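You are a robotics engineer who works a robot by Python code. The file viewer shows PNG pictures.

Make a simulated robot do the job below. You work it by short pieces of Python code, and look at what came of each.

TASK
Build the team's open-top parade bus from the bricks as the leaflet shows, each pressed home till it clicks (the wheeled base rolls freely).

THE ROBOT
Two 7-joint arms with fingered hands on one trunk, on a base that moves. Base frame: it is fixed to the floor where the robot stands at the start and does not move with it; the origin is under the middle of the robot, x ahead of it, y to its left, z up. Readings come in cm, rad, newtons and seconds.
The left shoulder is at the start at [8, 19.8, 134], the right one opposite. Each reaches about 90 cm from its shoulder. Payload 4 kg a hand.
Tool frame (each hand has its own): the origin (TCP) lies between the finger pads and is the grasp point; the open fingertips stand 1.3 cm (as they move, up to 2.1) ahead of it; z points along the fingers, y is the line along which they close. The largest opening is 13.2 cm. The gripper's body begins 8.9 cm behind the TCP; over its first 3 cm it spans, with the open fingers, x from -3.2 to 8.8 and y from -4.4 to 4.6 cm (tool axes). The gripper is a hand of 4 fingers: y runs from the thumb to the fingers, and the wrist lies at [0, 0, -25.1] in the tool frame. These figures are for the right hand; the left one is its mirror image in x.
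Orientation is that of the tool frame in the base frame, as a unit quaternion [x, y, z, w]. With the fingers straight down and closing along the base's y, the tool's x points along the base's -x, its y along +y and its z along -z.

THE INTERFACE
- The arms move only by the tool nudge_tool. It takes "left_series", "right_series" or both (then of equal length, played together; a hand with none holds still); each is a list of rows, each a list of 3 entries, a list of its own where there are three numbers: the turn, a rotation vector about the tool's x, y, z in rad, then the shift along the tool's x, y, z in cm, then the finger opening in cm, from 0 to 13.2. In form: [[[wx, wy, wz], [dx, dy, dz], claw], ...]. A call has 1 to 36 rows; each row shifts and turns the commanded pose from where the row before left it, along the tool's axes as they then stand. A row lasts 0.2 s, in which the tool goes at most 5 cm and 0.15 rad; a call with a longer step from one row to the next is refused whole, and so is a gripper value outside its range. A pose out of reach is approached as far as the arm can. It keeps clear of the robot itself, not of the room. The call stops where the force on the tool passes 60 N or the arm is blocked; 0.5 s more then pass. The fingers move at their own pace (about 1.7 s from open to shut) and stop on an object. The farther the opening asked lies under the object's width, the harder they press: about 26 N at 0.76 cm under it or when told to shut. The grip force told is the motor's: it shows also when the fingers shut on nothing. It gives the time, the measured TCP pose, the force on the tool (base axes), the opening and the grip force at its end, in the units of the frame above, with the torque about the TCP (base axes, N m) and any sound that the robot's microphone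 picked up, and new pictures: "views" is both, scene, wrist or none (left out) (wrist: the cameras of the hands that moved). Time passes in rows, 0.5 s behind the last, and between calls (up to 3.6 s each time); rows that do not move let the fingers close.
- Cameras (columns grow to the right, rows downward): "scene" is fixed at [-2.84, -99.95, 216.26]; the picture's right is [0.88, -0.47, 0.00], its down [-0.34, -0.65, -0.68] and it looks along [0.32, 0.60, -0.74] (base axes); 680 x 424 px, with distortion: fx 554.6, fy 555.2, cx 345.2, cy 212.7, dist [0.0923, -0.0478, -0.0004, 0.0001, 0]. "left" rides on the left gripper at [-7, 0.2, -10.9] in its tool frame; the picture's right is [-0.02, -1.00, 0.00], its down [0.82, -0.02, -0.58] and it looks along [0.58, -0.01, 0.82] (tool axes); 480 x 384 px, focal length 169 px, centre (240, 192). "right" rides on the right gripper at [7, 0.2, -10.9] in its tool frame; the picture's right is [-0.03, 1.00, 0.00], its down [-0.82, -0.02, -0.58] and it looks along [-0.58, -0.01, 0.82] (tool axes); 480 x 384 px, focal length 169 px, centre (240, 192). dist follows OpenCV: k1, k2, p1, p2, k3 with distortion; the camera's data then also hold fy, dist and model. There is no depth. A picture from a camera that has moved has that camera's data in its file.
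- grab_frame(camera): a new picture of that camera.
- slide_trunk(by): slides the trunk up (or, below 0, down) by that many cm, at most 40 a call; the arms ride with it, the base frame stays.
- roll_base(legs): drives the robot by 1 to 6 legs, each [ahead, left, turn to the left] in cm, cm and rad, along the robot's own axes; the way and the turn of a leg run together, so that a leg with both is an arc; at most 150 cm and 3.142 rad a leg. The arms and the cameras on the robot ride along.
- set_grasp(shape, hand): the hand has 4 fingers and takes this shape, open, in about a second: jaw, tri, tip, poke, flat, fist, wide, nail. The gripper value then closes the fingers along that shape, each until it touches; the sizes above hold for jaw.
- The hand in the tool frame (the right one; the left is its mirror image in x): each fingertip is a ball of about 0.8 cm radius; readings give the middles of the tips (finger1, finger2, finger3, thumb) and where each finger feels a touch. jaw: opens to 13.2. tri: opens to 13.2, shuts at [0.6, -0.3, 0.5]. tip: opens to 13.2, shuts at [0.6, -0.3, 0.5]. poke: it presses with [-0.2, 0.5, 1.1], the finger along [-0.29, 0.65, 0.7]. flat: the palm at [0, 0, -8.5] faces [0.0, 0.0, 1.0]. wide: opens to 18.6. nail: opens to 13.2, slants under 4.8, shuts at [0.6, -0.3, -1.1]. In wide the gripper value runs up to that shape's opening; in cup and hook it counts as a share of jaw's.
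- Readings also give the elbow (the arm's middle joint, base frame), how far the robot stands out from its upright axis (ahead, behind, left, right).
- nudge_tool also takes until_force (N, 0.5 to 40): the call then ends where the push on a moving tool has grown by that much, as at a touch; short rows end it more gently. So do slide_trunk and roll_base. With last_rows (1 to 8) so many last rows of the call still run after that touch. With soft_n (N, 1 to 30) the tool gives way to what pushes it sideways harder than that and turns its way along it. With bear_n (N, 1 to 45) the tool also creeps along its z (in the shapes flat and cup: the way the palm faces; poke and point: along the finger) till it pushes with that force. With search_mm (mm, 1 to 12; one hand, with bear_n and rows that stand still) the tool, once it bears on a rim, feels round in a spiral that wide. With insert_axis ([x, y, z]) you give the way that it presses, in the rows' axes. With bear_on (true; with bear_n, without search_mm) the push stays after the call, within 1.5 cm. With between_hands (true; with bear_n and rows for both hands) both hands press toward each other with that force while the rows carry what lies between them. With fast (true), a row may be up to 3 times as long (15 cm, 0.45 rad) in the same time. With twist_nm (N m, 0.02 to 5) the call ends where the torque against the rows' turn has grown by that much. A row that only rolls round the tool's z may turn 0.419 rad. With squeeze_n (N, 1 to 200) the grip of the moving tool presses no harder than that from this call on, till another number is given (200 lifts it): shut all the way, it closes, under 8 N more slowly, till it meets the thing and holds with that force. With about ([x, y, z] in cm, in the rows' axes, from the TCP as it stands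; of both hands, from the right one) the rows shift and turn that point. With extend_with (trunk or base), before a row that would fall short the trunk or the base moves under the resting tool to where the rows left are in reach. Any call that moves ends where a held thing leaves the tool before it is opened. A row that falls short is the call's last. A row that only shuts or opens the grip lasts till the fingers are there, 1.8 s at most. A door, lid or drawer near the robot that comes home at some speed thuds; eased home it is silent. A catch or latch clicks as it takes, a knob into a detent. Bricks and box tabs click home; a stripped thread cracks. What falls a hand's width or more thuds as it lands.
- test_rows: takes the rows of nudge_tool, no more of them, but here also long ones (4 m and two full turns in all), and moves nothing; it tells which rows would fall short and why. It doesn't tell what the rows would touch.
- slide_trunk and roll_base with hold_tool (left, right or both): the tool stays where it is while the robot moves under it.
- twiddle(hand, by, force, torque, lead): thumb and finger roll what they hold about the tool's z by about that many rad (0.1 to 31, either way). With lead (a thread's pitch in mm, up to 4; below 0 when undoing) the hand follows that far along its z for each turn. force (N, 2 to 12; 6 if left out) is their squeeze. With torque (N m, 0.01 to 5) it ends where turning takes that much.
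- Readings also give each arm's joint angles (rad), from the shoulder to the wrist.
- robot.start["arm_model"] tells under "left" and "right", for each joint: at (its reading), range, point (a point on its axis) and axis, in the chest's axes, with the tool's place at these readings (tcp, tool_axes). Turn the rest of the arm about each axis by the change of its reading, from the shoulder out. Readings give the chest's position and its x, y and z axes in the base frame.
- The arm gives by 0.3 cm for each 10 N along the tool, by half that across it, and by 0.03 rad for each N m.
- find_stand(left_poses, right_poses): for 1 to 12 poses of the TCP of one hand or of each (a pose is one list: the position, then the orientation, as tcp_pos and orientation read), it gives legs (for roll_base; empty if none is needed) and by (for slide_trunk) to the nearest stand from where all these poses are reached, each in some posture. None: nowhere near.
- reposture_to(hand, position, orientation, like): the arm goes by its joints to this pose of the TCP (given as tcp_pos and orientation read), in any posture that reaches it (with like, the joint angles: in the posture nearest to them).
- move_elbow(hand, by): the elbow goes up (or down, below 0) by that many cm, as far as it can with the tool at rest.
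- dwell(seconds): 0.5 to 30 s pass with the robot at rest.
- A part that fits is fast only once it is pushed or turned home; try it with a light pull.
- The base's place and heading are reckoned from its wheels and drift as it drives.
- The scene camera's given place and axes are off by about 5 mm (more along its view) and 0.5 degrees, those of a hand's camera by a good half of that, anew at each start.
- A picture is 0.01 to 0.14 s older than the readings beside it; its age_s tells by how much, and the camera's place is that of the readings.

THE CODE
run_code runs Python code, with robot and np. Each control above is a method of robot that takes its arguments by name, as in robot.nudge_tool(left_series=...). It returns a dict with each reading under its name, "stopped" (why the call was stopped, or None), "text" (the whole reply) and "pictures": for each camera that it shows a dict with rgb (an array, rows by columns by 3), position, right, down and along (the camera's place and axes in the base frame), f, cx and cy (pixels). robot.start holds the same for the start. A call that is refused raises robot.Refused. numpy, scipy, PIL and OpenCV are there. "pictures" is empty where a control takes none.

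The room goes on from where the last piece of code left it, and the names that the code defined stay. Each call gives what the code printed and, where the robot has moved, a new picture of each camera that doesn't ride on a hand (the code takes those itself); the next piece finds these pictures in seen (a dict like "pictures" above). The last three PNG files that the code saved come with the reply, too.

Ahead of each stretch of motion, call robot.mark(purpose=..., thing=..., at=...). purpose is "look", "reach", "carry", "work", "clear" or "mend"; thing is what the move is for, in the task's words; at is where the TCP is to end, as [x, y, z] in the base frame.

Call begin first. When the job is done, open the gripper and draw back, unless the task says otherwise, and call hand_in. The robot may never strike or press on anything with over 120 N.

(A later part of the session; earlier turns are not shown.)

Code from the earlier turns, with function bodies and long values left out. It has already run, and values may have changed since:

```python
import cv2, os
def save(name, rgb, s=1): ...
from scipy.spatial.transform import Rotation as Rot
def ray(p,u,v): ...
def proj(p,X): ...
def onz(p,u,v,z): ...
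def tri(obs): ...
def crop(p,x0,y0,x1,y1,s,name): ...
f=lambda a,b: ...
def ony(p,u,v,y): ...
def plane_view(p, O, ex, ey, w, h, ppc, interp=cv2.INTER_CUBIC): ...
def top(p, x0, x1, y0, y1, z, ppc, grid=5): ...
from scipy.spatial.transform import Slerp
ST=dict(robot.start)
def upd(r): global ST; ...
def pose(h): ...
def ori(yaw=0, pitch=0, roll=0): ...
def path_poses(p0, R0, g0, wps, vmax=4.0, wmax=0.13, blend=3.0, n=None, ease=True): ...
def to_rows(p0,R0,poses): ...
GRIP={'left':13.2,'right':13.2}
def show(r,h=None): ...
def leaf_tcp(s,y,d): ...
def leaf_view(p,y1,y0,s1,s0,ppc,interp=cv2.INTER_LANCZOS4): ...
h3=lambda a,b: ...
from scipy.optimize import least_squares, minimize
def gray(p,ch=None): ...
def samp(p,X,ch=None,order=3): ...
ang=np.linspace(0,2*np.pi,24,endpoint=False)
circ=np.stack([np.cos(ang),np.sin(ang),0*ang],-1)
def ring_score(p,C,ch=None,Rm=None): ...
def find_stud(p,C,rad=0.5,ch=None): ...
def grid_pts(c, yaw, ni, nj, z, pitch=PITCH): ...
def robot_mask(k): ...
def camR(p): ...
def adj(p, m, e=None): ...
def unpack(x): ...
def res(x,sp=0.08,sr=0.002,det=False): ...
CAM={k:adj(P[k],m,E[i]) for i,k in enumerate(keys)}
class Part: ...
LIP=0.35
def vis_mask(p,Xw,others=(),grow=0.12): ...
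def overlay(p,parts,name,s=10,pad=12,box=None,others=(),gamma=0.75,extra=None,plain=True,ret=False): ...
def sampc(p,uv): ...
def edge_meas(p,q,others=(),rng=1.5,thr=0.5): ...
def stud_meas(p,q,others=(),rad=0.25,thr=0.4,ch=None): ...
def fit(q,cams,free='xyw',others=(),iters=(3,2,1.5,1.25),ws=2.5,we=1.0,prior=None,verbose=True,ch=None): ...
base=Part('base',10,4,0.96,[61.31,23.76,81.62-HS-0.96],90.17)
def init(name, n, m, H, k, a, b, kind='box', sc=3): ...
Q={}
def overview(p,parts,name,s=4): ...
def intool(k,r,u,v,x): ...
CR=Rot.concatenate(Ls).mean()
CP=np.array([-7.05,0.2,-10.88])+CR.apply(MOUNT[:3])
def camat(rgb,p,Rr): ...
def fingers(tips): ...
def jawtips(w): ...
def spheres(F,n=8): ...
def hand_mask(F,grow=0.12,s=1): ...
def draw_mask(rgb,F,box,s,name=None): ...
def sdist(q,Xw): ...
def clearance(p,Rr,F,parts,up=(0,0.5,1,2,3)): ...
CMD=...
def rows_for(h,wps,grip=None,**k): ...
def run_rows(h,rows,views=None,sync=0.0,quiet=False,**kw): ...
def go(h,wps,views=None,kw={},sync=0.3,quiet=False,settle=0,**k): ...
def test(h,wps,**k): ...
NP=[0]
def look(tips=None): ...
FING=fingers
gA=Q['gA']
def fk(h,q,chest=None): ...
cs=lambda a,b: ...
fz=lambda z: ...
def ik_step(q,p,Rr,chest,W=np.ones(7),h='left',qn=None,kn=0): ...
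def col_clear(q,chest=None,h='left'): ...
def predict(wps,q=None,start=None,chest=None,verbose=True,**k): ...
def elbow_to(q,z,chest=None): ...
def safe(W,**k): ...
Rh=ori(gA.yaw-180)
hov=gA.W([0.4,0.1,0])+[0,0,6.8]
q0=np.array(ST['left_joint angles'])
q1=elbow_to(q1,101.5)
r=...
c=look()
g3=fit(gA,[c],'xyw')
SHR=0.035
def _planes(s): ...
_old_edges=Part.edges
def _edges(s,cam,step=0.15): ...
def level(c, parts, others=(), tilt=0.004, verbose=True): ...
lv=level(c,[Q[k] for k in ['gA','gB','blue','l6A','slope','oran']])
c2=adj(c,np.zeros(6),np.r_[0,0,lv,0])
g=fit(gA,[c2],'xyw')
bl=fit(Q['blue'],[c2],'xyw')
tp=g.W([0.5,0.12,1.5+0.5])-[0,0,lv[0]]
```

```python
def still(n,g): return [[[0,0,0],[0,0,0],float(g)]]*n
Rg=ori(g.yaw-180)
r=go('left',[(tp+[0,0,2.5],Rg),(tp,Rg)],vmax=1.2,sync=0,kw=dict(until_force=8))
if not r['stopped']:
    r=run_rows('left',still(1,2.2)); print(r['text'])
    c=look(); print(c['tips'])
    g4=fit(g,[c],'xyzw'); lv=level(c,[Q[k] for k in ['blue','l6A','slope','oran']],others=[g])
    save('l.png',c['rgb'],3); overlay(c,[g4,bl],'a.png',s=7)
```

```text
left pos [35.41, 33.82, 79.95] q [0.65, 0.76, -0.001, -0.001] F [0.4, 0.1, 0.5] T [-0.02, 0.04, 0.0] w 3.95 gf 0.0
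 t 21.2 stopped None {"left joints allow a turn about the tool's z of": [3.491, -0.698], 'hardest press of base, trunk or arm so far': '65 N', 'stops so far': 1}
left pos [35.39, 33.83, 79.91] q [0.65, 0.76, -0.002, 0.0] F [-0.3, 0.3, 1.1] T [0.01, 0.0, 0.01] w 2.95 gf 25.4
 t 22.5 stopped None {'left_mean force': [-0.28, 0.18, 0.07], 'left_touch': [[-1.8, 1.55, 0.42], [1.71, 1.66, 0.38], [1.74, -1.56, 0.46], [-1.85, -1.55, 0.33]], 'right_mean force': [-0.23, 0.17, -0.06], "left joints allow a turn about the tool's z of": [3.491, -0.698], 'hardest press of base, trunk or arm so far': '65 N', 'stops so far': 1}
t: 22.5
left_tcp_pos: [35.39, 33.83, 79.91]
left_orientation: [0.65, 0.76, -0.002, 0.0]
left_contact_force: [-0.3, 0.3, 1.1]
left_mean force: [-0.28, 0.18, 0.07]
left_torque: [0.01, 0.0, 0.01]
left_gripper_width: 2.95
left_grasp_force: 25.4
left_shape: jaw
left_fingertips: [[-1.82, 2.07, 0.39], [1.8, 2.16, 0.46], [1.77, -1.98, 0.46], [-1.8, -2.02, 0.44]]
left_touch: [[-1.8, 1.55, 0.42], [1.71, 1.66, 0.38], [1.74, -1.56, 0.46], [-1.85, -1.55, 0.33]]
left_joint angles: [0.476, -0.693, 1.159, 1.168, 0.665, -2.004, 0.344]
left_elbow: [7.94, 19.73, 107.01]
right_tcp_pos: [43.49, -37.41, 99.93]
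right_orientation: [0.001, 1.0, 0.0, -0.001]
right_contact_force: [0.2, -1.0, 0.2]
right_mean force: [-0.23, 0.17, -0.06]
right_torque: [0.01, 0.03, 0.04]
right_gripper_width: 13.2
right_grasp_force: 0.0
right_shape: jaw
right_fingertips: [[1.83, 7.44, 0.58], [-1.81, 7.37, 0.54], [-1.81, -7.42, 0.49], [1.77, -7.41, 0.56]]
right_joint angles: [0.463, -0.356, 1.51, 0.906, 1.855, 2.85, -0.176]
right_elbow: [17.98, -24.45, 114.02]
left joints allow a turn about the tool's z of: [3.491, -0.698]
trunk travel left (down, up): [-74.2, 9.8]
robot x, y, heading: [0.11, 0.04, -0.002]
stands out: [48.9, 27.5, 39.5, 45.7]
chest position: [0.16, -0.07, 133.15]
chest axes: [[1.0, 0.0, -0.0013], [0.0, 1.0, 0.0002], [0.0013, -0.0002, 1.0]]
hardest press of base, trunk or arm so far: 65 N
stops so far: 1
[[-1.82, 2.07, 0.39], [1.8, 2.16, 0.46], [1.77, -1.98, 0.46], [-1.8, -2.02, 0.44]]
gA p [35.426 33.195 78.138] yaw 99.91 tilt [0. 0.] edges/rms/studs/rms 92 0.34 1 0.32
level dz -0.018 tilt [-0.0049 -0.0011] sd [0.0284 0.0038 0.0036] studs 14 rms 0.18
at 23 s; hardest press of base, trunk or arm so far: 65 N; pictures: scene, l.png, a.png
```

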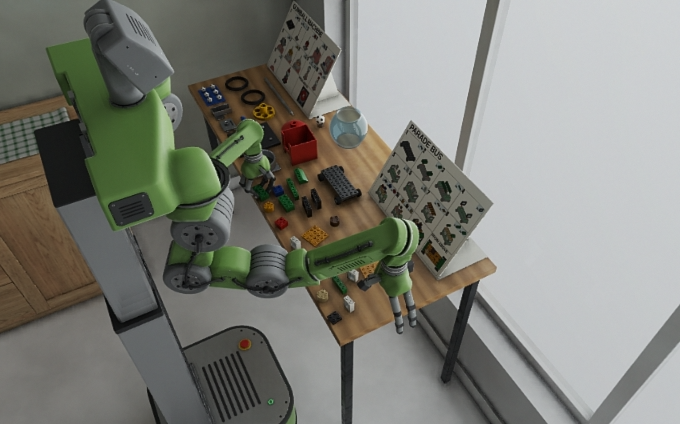

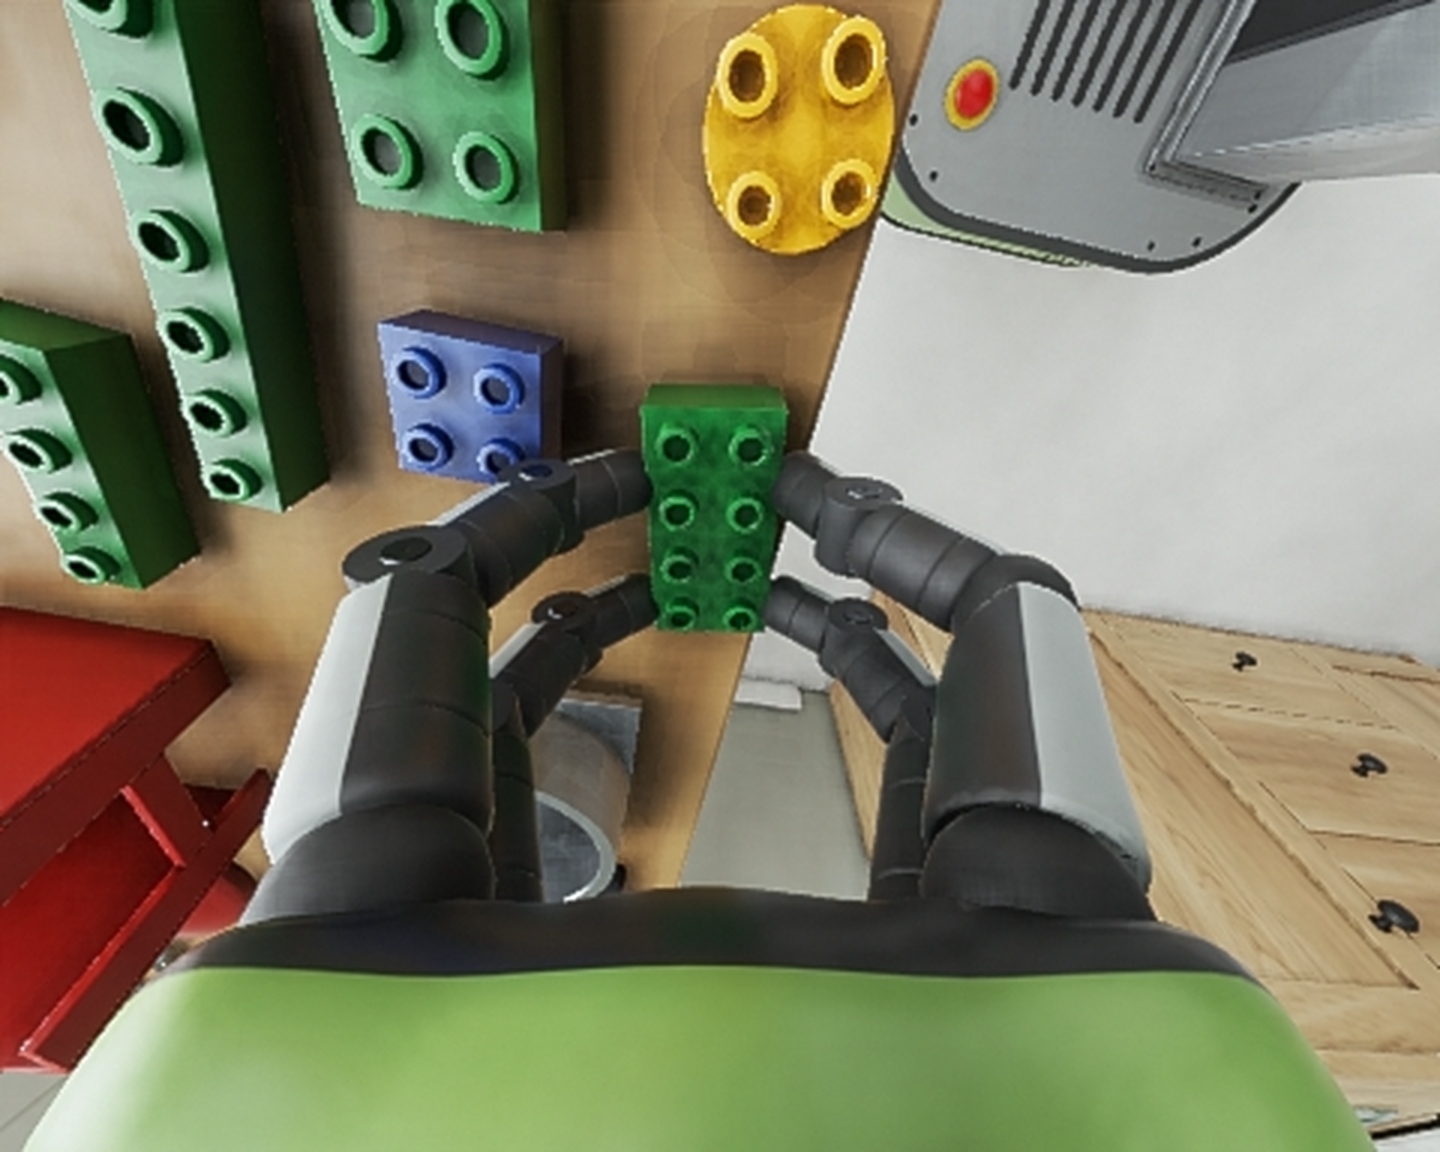

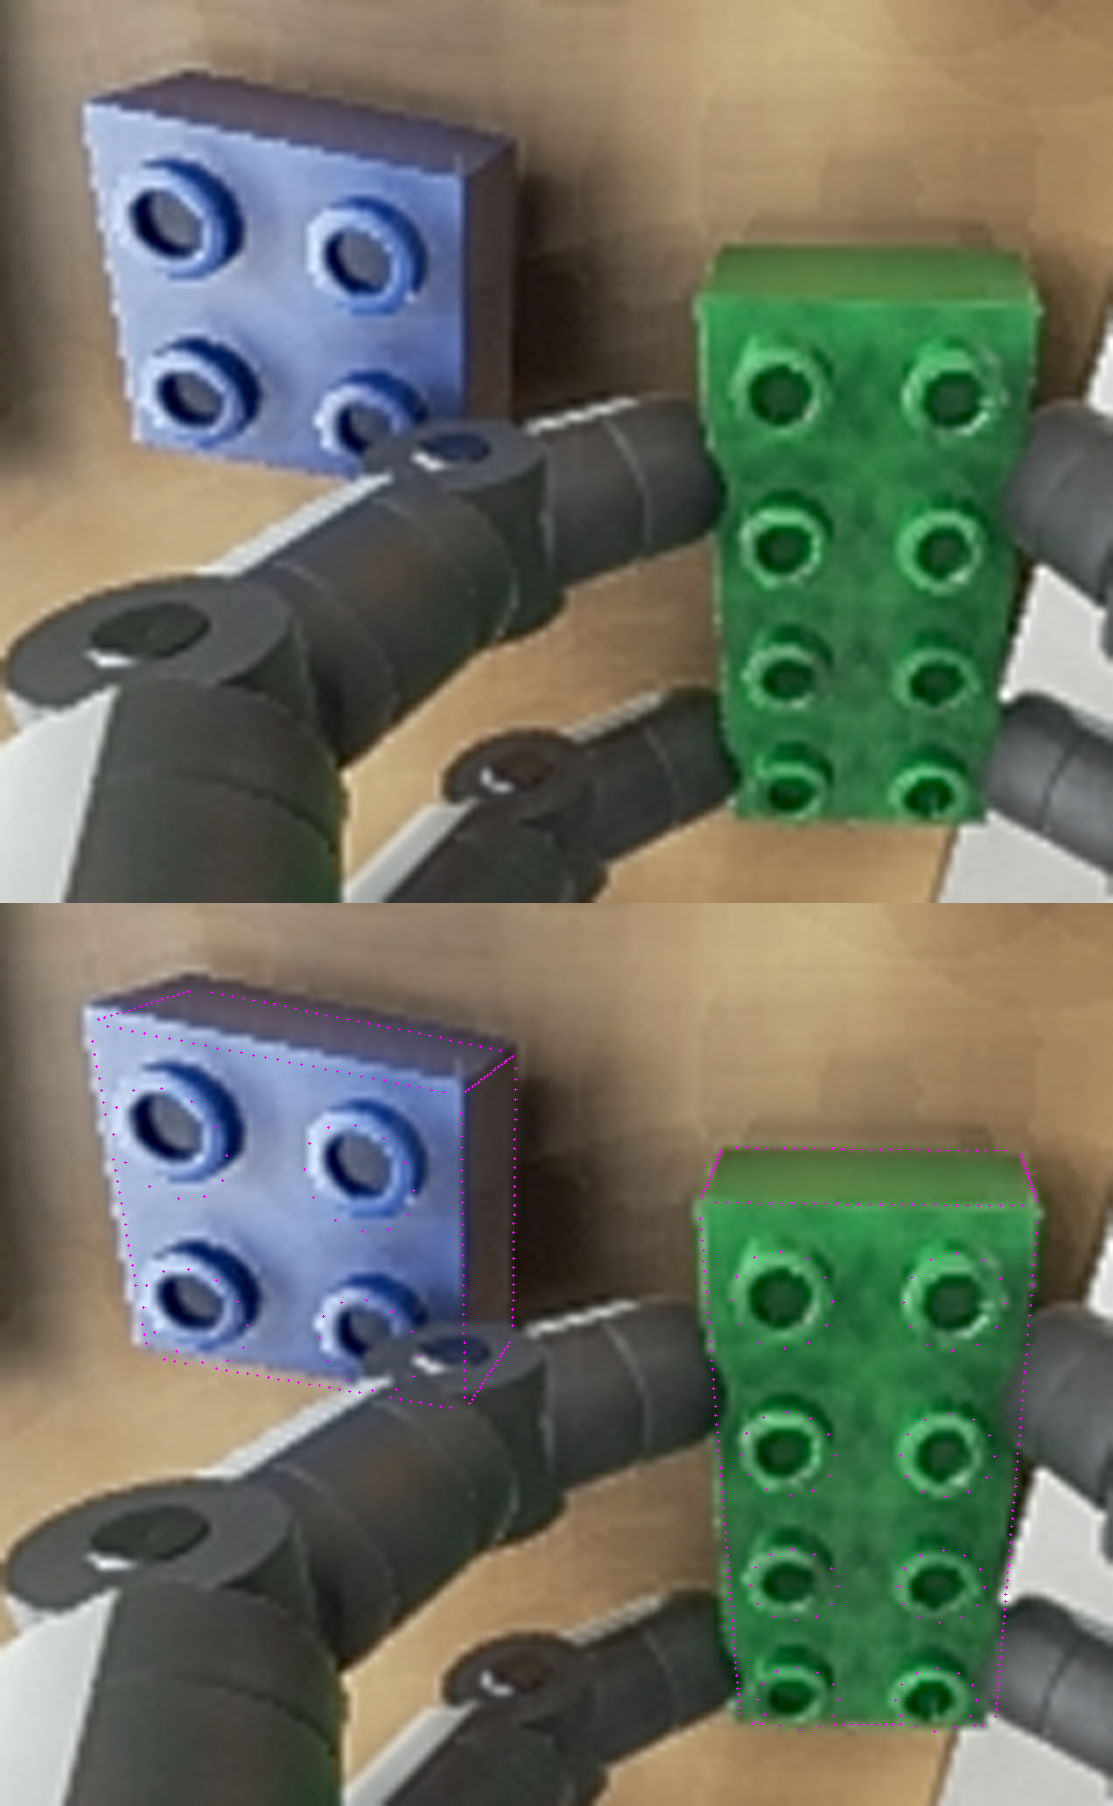

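```python
def vis_mask(p,Xw,others=(),grow=0.12):
    uv=proj(p,Xw); ok=(uv[:,0]>3)&(uv[:,0]<p['rgb'].shape[1]-4)&(uv[:,1]>3)&(uv[:,1]<p['rgb'].shape[0]-4)&((Xw-p['position'])@p['along']>1)
    if 'mask' in p:
        ii=np.clip(np.round(uv).astype(int),0,[p['rgb'].shape[1]-1,p['rgb'].shape[0]-1]); ok&=p['mask'][ii[:,1],ii[:,0]]>0
    if 'sph' in p:
        C,r=p['sph']; Mx=camR(p); Cc=C  # spheres in camera axes
        Xc=(Xw-p['position'])@Mx; ln=np.linalg.norm(Xc,axis=1); D=Xc/ln[:,None]
        t=np.minimum(D@Cc.T,ln[:,None]); d2=(Cc**2).sum(1)[None]-2*t*(D@Cc.T)+t*t
        ok&=~(d2<(r+0.1)**2).any(1)
    for o in others: ok&=~o.hides(p['position'],Xw,grow)
    return ok
def true_tips():
    t=np.array(ST['left_fingertips'],float)
    if ST['left_grasp_force']>8:
        a=ST['left_gripper_width']/2+0.82
        if ST['left_shape']=='jaw': t[:,1]=np.sign(t[:,1])*np.maximum(np.abs(t[:,1]),a)
    return t
PALM=np.ones((384,480),np.uint8); PALM[288:]=0
cv2.fillPoly(PALM,[np.array([[100,180],[150,175],[168,230],[182,300],[70,300]]),np.array([[380,185],[325,185],[300,235],[288,300],[395,300]])],0)
def look():
    r=robot.grab_frame(camera='left'); c=camat(r['pictures']['left']['rgb'],*CMD['left'])
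    c['tips']=true_tips(); C,rr=spheres(FING(c['tips'])); c['sph']=(CR.inv().apply(C-CP),rr); c['mask']=PALM; c['tool']=CMD['left']; c['given']=r['pictures']['left']
    NP[0]+=1; CAM['c%d'%NP[0]]=c; return c
def to_tool(q,tool):
    r=q.copy(); r.p=tool[1].inv().apply(q.p-tool[0]); r.R=tool[1].inv()*q.R; return r
def from_tool(q,tool):
    r=q.copy(); r.p=tool[1].apply(q.p)+tool[0]; r.R=tool[1]*q.R; return r
c=look()
for fr,k in [('xyw',{}),('xyzw',{}),('xyzw',dict(ws=0)),('xyzw',dict(we=0)),('xyzuvw',{})]:
    g4=fit(g,[c],fr,**k); print('   in tool',to_tool(g4,c['tool']).p.round(3))
overlay(c,[g4],'a.png',s=10)
```

```text
gA p [35.465 33.263 77.97 ] yaw 98.91 tilt [0. 0.] edges/rms/studs/rms 117 0.47 8 0.51
   in tool [-0.527  0.094  2.093]
gA p [35.482 33.204 78.122] yaw 98.86 tilt [0. 0.] edges/rms/studs/rms 122 0.44 8 0.27
   in tool [-0.589  0.102  1.941]
gA p [35.453 33.207 78.13 ] yaw 99.09 tilt [0. 0.] edges/rms/studs/rms 125 0.42 0 0
   in tool [-0.582  0.074  1.933]
gA p [35.519 33.168 78.175] yaw 99.30 tilt [0. 0.] edges/rms/studs/rms 111 0.0 8 0.11
   in tool [-0.63   0.132  1.888]
gA p [35.419 33.189 78.136] yaw 99.32 tilt [2.01 0.3 ] edges/rms/studs/rms 121 0.45 8 0.18
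   in tool [-0.593  0.037  1.926]
at 23 s; hardest press of base, trunk or arm so far: 65 N; pictures: a.png
```

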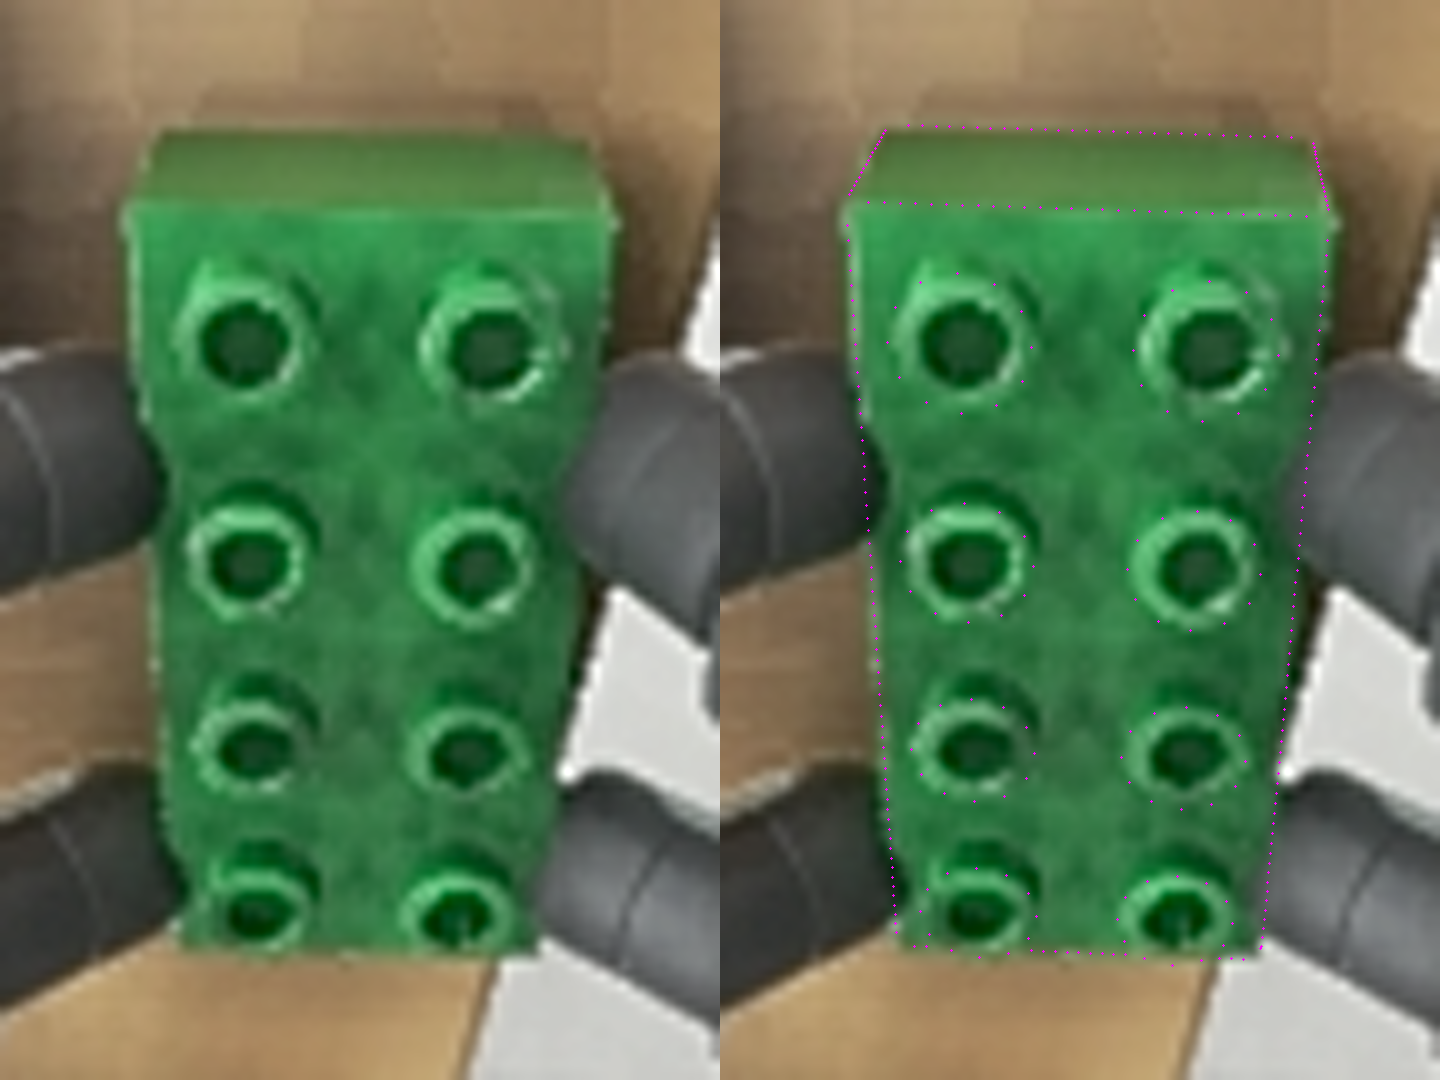

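```python
RI=0.30
def ring_score(p,C,ch=None,Rm=None):
    C=np.asarray(C)[...,None,:]
    f_=lambda r: np.sqrt(np.clip(samp(p,C+r*circ,ch),1,None))
    d=f_(RI+0.075)-f_(RI-0.075)
    return 1.5*np.tanh(d/2.0).mean(-1)*2
def fit(q,cams,free='xyw',others=(),iters=(3,2,1.5,1.25),ws=4,we=1.0,prior=None,verbose=True,ch=None,ret=False):
    q=q.copy();idx=['xyzuvw'.index(c) for c in free]
    p00=q.p.copy();R00=q.R
    def app(d):
        v=np.zeros(6);v[idx]=d[:-1];r=q.copy();r.p=p00+v[:3];r.R=Rot.from_rotvec(v[3:])*R00;return r
    d=np.zeros(len(idx)+1); sc=np.array([1/(q.n*.8),1/(q.m*.8),0])
    for rng in iters:
        cur=app(d)
        Ms=[(p,edge_meas(p,cur,others,rng),stud_meas(p,cur,others,min(0.08*rng+0.04,0.35),ch=ch) if ws else (np.zeros((0,3)),)*3) for p in cams]
        def rs(d,det=False):
            r=app(d);a=[np.zeros(0)];b=[np.zeros(0)]
            for p,(X,U,N,w),(Xs,Us,w2) in Ms:
                if len(X): a.append(((proj(p,r.W(X*(1+d[-1]*sc)))-U)*N).sum(1)*w*we)
                if len(Xs): b.append(((proj(p,r.W(Xs))-Us)*w2[:,None]*ws).ravel())
            a=np.concatenate(a);b=np.concatenate(b)
            if det: return len(a),a.std().round(2) if len(a) else 0,len(b)//2,(b.std()/ws).round(2) if len(b) else 0
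            pr=[] if prior is None else [d[:-1]/np.array(prior)*0.5]
            return np.concatenate([a,b,d*1e-3,[d[-1]/0.02*0.5]]+pr)
        sol=least_squares(rs,d,loss='soft_l1',f_scale=0.35); d=sol.x
    r=app(d); r.sd=np.sqrt(np.diag(np.linalg.inv(sol.jac.T@sol.jac)))*0.6
    if verbose: print(r.name,'p',r.p.round(3),'yaw %.2f'%r.yaw,'tilt',np.degrees(r.R.apply([0,0,1])[:2]).round(2),'grow %.3f'%d[-1],'e/rms/s/rms',*rs(d,True),'sd',(r.sd[:-1]*[1 if c in'xyz' else 57.3 for c in free]).round(2))
    return r
for fr,k in [('xyw',{}),('xyzw',{}),('xyzw',dict(ws=0)),('xyzw',dict(we=0)),('xyzuvw',{})]:
    g4=fit(g,[c],fr,**k); print('   in tool',to_tool(g4,c['tool']).p.round(3))
overlay(c,[g4],'a.png',s=10)
lv=level(c,[Q[k] for k in ['blue','l6A','slope','oran','gB']],others=[g])
for k in ['L0','L1','T1','T2']: fit(base,[CAM[k]],'xyzw',we=0)
```

```text
gA p [35.469 33.281 77.97 ] yaw 98.98 tilt [0. 0.] grow 0.028 e/rms/s/rms 114 0.41 8 0.26 sd [0.01 0.01 0.2 ]
   in tool [-0.511  0.1    2.093]
gA p [35.483 33.211 78.095] yaw 99.04 tilt [0. 0.] grow 0.004 e/rms/s/rms 124 0.47 8 0.11 sd [0.01 0.02 0.04 0.18]
   in tool [-0.582  0.104  1.968]
gA p [35.447 33.234 78.078] yaw 99.14 tilt [0. 0.] grow 0.011 e/rms/s/rms 122 0.4 0 0 sd [0.01 0.05 0.11 0.3 ]
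   in tool [-0.554  0.072  1.985]
gA p [35.496 33.192 78.122] yaw 99.18 tilt [0. 0.] grow 0.000 e/rms/s/rms 123 0.0 8 0.08 sd [0.01 0.02 0.03 0.15]
   in tool [-0.603  0.114  1.941]
gA p [35.437 33.213 78.097] yaw 99.21 tilt [ 1.24 -0.05] grow 0.006 e/rms/s/rms 121 0.44 8 0.1 sd [0.02 0.03 0.05 0.34 0.59 0.16]
   in tool [-0.573  0.058  1.966]
level dz -0.093 tilt [0.0023 0.0016] sd [0.0288 0.0033 0.0034] studs 16 rms 0.16
base p [61.317 23.763 80.221] yaw 90.20 tilt [0. 0.] grow 0.000 e/rms/s/rms 279 0.0 40 0.09 sd [0.   0.01 0.03 0.05]
base p [61.342 23.805 80.178] yaw 90.21 tilt [0. 0.] grow 0.000 e/rms/s/rms 356 0.0 40 0.08 sd [0.02 0.04 0.04 0.07]
base p [61.317 23.701 80.283] yaw 90.15 tilt [0. 0.] grow 0.000 e/rms/s/rms 121 0.0 12 0.08 sd [0.02 0.09 0.09 0.19]
base p [61.335 23.734 80.246] yaw 89.94 tilt [0. 0.] grow 0.000 e/rms/s/rms 142 0.0 4 0.05 sd [0.03 0.12 0.11 0.28]
at 23 s; hardest press of base, trunk or arm so far: 65 N; pictures: a.png
```

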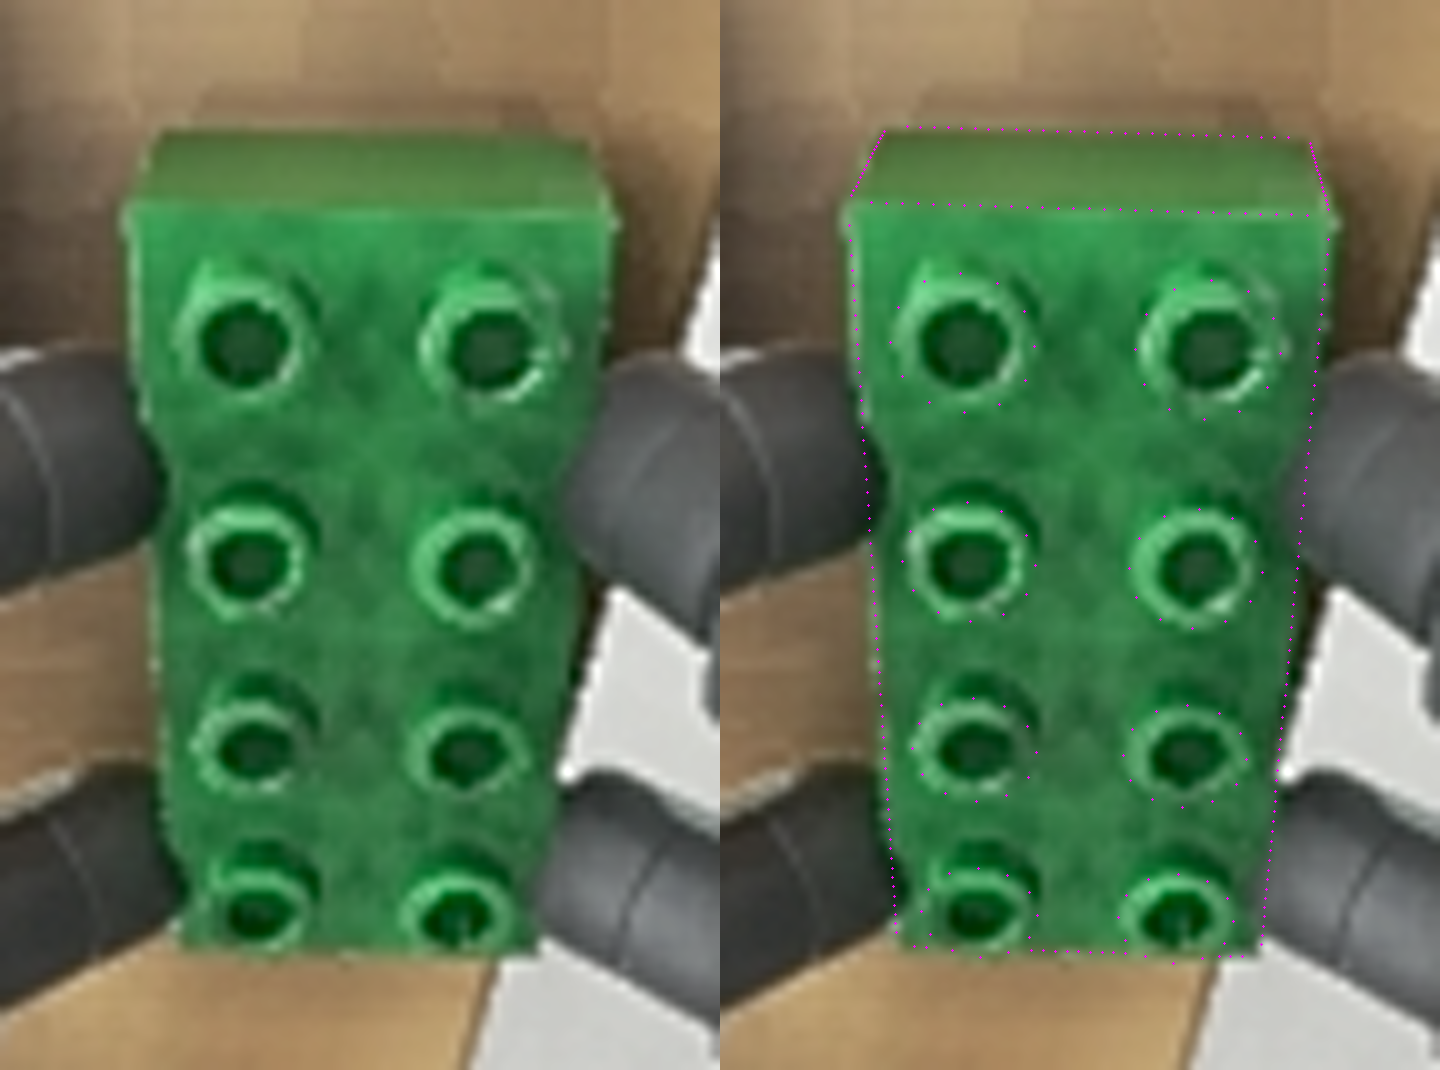

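```python
def fit_group(parts,c,free='xyzw',others=(),iters=(3,2,1.5,1.25),ws=4,we=0.6,prior=None,verbose=True,use=None):
    idx=['xyzuvw'.index(ch) for ch in free]; O=parts[0].p+[0,0,parts[0].H]
    def app(d):
        v=np.zeros(6);v[idx]=d;Rr=Rot.from_rotvec(v[3:]);out=[]
        for q in parts:
            r=q.copy(); r.p=Rr.apply(q.p-O)+O+v[:3]; r.R=Rr*q.R; out.append(r)
        return out
    d=np.zeros(len(idx))
    for rng in iters:
        cur=app(d); Ms=[]
        for q in cur:
            if use is not None and q.name not in use: Ms.append(None); continue
            oth=[o for o in cur if o is not q]+list(others)
            Ms.append((edge_meas(c,q,oth,rng) if we else (np.zeros((0,3)),)*4,stud_meas(c,q,oth,min(0.09*rng+0.04,0.45))))
        def rs(d,det=False):
            a=[np.zeros(0)];b=[np.zeros(0)]
            for r,m_ in zip(app(d),Ms):
                if m_ is None: continue
                (X,U,N,w),(Xs,Us,w2)=m_
                if len(X): a.append(((proj(c,r.W(X))-U)*N).sum(1)*w*we)
                if len(Xs): b.append(((proj(c,r.W(Xs))-Us)*w2[:,None]*ws).ravel())
            a=np.concatenate(a);b=np.concatenate(b)
            if det: return len(a),(a.std()/we).round(2) if len(a) else 0,len(b)//2,(b.std()/ws).round(2) if len(b) else 0
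            return np.concatenate([a,b,d*1e-3]+([] if prior is None else [d/np.array(prior)*0.5]))
        sol=least_squares(rs,d,loss='soft_l1',f_scale=0.35); d=sol.x
    out=app(d); r=out[0]; sd=np.sqrt(np.diag(np.linalg.inv(sol.jac.T@sol.jac)))*0.6
    if verbose: print('BUS p',r.p.round(3),'yaw %.2f'%r.yaw,'tilt',np.degrees(r.R.apply([0,0,1])[:2]).round(2),'e/rms/s/rms',*rs(d,True),'sd',(sd*[1 if ch in'xyz' else 57.3 for ch in free]).round(2))
    return out
BUS=[base.copy()]
def slot(q,ic,jc,z,yaw,bus=None):
    # ic,jc: centre in studs from the rear / near edge; z over the base's top; yaw of the part's long axis from the base's
    b=(bus or BUS)[0]; r=q.copy(); r.p=b.W([(5-ic)*1.6,(2-jc)*1.6,b.H+z]); r.R=b.R*Rot.from_euler('z',yaw,degrees=True); return r
def tool_for(target,inhand,level_only=False):
    Rt=target.R*inhand.R.inv(); return target.p-Rt.apply(inhand.p),Rt
HELD=to_tool(fit(g,[c],'xyzw'),c['tool'])
SL=(1,2,0,90)
tgt=slot(HELD,*SL); pt,Rt=tool_for(tgt,HELD); print(tgt.p,pt,Rt.as_euler('zyx',degrees=True))
p0=CMD['left'][0]
W=[(p0+[0,0,3.3],CMD['left'][1]),([43,33,86],ori(-62)),(pt+[-2,0.2,3],Rt),(pt+[0,0,1.4],Rt)]
kk=dict(vmax=3,blend=1.5,wmax=0.13)
qq,mn=predict(W,**kk)
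if test('left',W,**kk) and mn>0.3:
    robot.mark(purpose='carry',thing='green 2x4 brick',at=list(pt))
    r=go('left',W,**kk,settle=1); print(r['left_joint angles'])
    c=look()
    h=fit(from_tool(HELD,c['tool']),[c],'xyzw'); print(to_tool(h,c['tool']).p,HELD.p); h6=fit(h,[c],'xyzuvw')
    B=fit_group(BUS,c,others=[h],iters=(4,3,2,1.5,1.25)); B6=fit_group(B,c,'xyzuvw',others=[h])
    save('l.png',c['rgb'],3); overlay(c,B+[h],'a.png',s=6,plain=False)
```

```text
gA p [35.483 33.211 78.095] yaw 99.04 tilt [0. 0.] grow 0.004 e/rms/s/rms 124 0.47 8 0.11 sd [0.01 0.02 0.04 0.18]
[61.29101085 30.15997183 81.17      ] [60.70864398 30.05622078 83.1375636 ] [179.98964894   0.         180.        ]
q [ 0.19  0.4   0.81  0.29  0.57 -1.82  1.95] min column clearance 0.9 err 0.000 max dq 0.16
16 rows: every row is in reach
left fingertips at the last pose, as now bent (base frame): [[62.5, 32.1, 84.2], [58.9, 32.1, 84.2], [58.9, 28.0, 84.2], [62.5, 28.0, 84.2]]
 read-cmd [-0.05  0.   -0.03] [0.11 0.34 0.1 ]
left pos [60.66, 30.06, 84.51] q [-0.001, 1.0, 0.001, -0.003] F [0.1, 0.0, 0.6] T [0.03, -0.01, -0.01] w 2.96 gf 25.5
 t 26.3 stopped None {'left_touch': [[-1.81, 1.64, 0.45], [1.79, 1.67, 0.36], [1.8, -1.56, 0.5], [-1.81, -1.49, 0.45]], "left joints allow a turn about the tool's z of": [5.061, -1.047], 'hardest press of base, trunk or arm so far': '65 N', 'stops so far': 1}
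[0.192, 0.391, 0.841, 0.255, 0.559, -1.798, 1.941]
gA p [61.281 30.143 82.552] yaw -179.69 tilt [ 0.1  -0.03] grow 0.007 e/rms/s/rms 126 0.41 8 0.14 sd [0.02 0.   0.04 0.14]
[-0.59049198  0.08376477  1.97631   ] [-0.5823856   0.10364584  1.9675636 ]
gA p [61.283 30.142 82.552] yaw -179.70 tilt [ 0.01 -0.03] grow 0.007 e/rms/s/rms 125 0.39 8 0.15 sd [0.03 0.02 0.04 0.58 0.49 0.14]
BUS p [61.188 23.576 80.115] yaw 90.23 tilt [0. 0.] e/rms/s/rms 233 0.46 19 0.16 sd [0.01 0.01 0.02 0.06]
BUS p [61.188 23.559 80.076] yaw 90.35 tilt [-0.56  0.26] e/rms/s/rms 236 0.45 19 0.17 sd [0.01 0.02 0.03 0.16 0.3  0.07]
at 26 s; hardest press of base, trunk or arm so far: 65 N; pictures: scene, l.png, a.png
```

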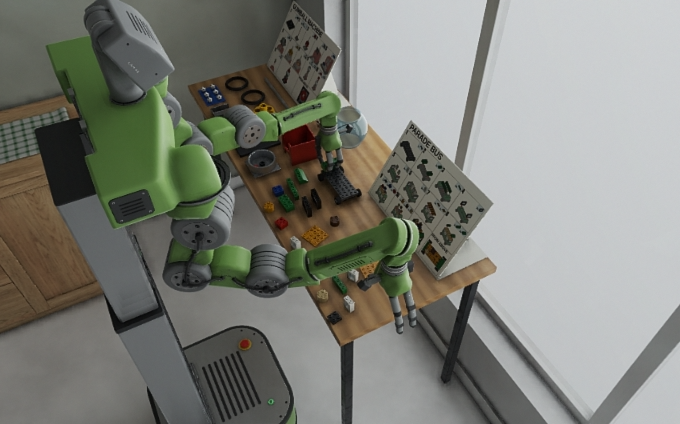

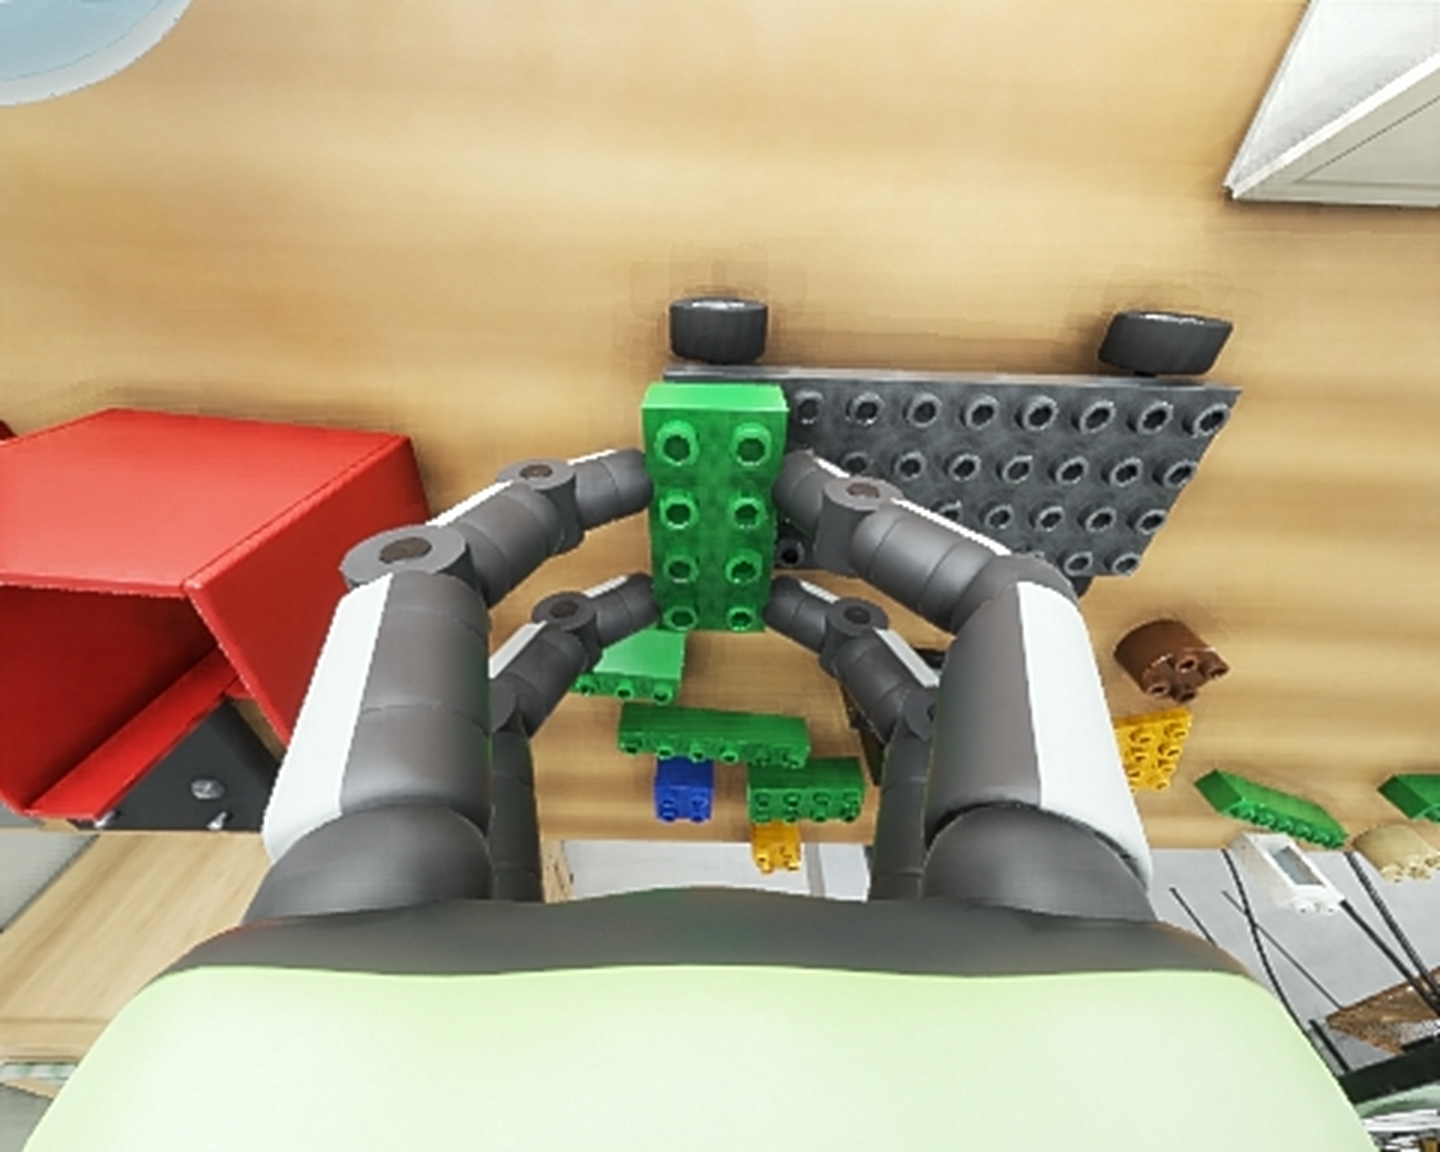

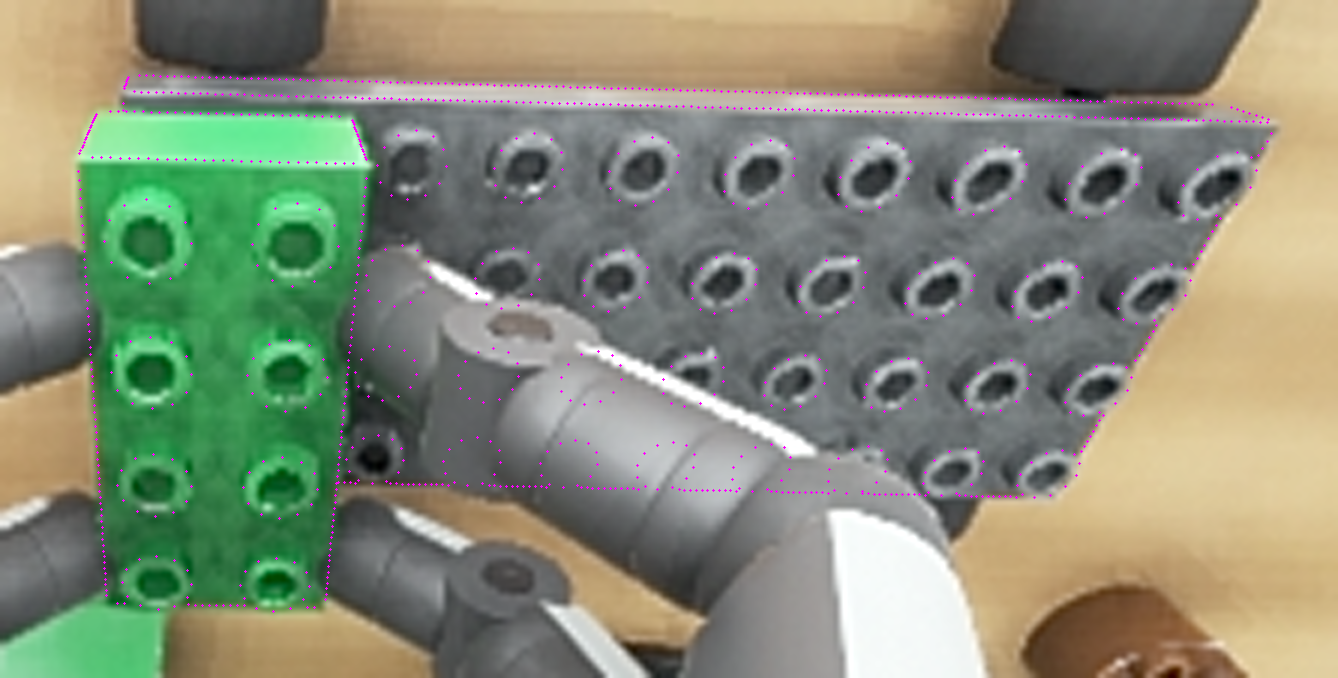

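```python
BUS=B; HELD=to_tool(h,c['tool'])
def press_rows(pt,Rt,over=0.9,step=0.13,start=0.7):
    p0,R0=CMD['left']; dz=p0[2]-pt[2]; up=np.array([0,0,1.])
    sl=Slerp([0,1],Rot.concatenate([R0,Rt])); poses=[]
    n=max(2,int(np.ceil((dz-start)/0.45)),int(np.ceil((R0.inv()*Rt).magnitude()/0.04)),int(np.ceil(np.linalg.norm((p0-pt)[:2])/0.3)))
    for i in range(1,n+1):
        s=min(1,i/max(n-1,1)); p=p0+(pt-p0)*s; p[2]=p0[2]+(pt[2]+start-p0[2])*i/n; poses.append((p,sl(s),GRIP['left']))
    for z in np.arange(start-step,-over-1e-6,-step): poses.append((pt+z*up,Rt,GRIP['left']))
    return to_rows(p0,R0,poses)
tgt=slot(HELD,*SL); pt,Rt=tool_for(tgt,HELD); print(pt,CMD['left'][0],np.degrees((Rt*CMD['left'][1].inv()).as_rotvec()))
robot.mark(purpose='work',thing='green 2x4 brick',at=list(pt))
r=run_rows('left',press_rows(pt,Rt),until_force=20); print(r['text'])
c=look()
h=fit(from_tool(HELD,c['tool']),[c],'xyzw'); print(to_tool(h,c['tool']).p,HELD.p); h6=fit(h,[c],'xyzuvw')
B=fit_group(BUS,c,others=[h],iters=(4,3,2,1.5,1.25))
def rel(h,B,SL):
    t=slot(h,*SL,bus=B); print('off slot (base axes) ',(h.p-t.p).round(3),'rot',np.degrees((h.R*t.R.inv()).as_rotvec()).round(2))
rel(h,B,SL)
overlay(c,B+[h],'a.png',s=6,plain=True)
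```

```text
[60.57202683 29.89305835 83.05152598] [60.69405079 30.05735455 84.52929452] [-0.03421663 -0.10318546 -0.07914433]
left pos [60.65, 29.98, 83.3] q [0.0, 1.0, 0.004, 0.002] F [-0.7, 0.2, 3.8] T [-0.05, 0.04, -0.04] w 3.03 gf 25.8
 t 29.7 stopped stopped in row 14 (left hand): the force on the tool changed by as much as was asked; the commanded pose now lies on the row's line, as far along as the tool got {'left_touch': [[-1.74, 1.62, 0.42], [1.83, 1.61, 0.42], [1.77, -1.71, 0.41], [-1.76, -1.65, 0.41]], "left joints allow a turn about the tool's z of": [5.061, -1.047], 'hardest press of base, trunk or arm so far': '65 N', 'stops so far': 1, 'stopped in row 14 (left hand)': "the force on the tool changed by as much as was asked; the commanded pose now lies on the row's line, as far along as the tool got"}
t: 29.7
left_tcp_pos: [60.65, 29.98, 83.3]
left_orientation: [0.0, 1.0, 0.004, 0.002]
left_contact_force: [-0.7, 0.2, 3.8]
left_torque: [-0.05, 0.04, -0.04]
left_gripper_width: 3.03
left_grasp_force: 25.8
left_shape: jaw
left_fingertips: [[-1.82, 2.07, 0.39], [1.82, 2.03, 0.48], [1.77, -1.98, 0.46], [-1.8, -2.02, 0.44]]
left_touch: [[-1.74, 1.62, 0.42], [1.83, 1.61, 0.42], [1.77, -1.71, 0.41], [-1.76, -1.65, 0.41]]
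left_joint angles: [0.19, 0.394, 0.806, 0.26, 0.536, -1.751, 1.92]
left_elbow: [31.23, 24.32, 115.55]
right_tcp_pos: [43.49, -37.41, 99.91]
right_orientation: [0.001, 1.0, 0.0, -0.001]
right_contact_force: [0.1, 0.4, -0.3]
right_torque: [-0.03, 0.0, 0.02]
right_gripper_width: 13.2
right_grasp_force: 0.0
right_shape: jaw
right_fingertips: [[1.83, 7.44, 0.58], [-1.81, 7.37, 0.54], [-1.81, -7.42, 0.49], [1.77, -7.41, 0.56]]
right_joint angles: [0.463, -0.356, 1.484, 0.927, 1.866, 2.84, -0.168]
right_elbow: [17.79, -24.76, 114.13]
left joints allow a turn about the tool's z of: [5.061, -1.047]
trunk travel left (down, up): [-74.7, 9.3]
robot x, y, heading: [0.12, 0.04, -0.002]
stands out: [70.1, 27.5, 36.0, 45.7]
chest position: [0.22, -0.04, 133.68]
chest axes: [[1.0, -0.0001, -0.0017], [0.0001, 1.0, 0.0003], [0.0017, -0.0003, 1.0]]
hardest press of base, trunk or arm so far: 65 N
stops so far: 1
stopped in row 14 (left hand): the force on the tool changed by as much as was asked; the commanded pose now lies on the row's line, as far along as the tool got
gA p [61.27  30.055 81.413] yaw -179.97 tilt [-0.  0.] grow 0.004 e/rms/s/rms 123 0.49 8 0.14 sd [0.02 0.   0.04 0.14]
[-0.61988194  0.07564797  1.8870292 ] [-0.59049198  0.08376477  1.97631   ]
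gA p [61.243 30.036 81.385] yaw -179.90 tilt [0.25 0.55] grow 0.008 e/rms/s/rms 125 0.5 8 0.13 sd [0.04 0.02 0.05 0.54 0.43 0.16]
BUS p [61.264 23.651 80.197] yaw 90.14 tilt [0. 0.] e/rms/s/rms 203 0.48 18 0.24 sd [0.01 0.01 0.02 0.06]
off slot (base axes)  [0.023 0.004 0.256] rot [-0.   -0.   -0.12]
at 30 s; hardest press of base, trunk or arm so far: 65 N; pictures: scene, a.png
```

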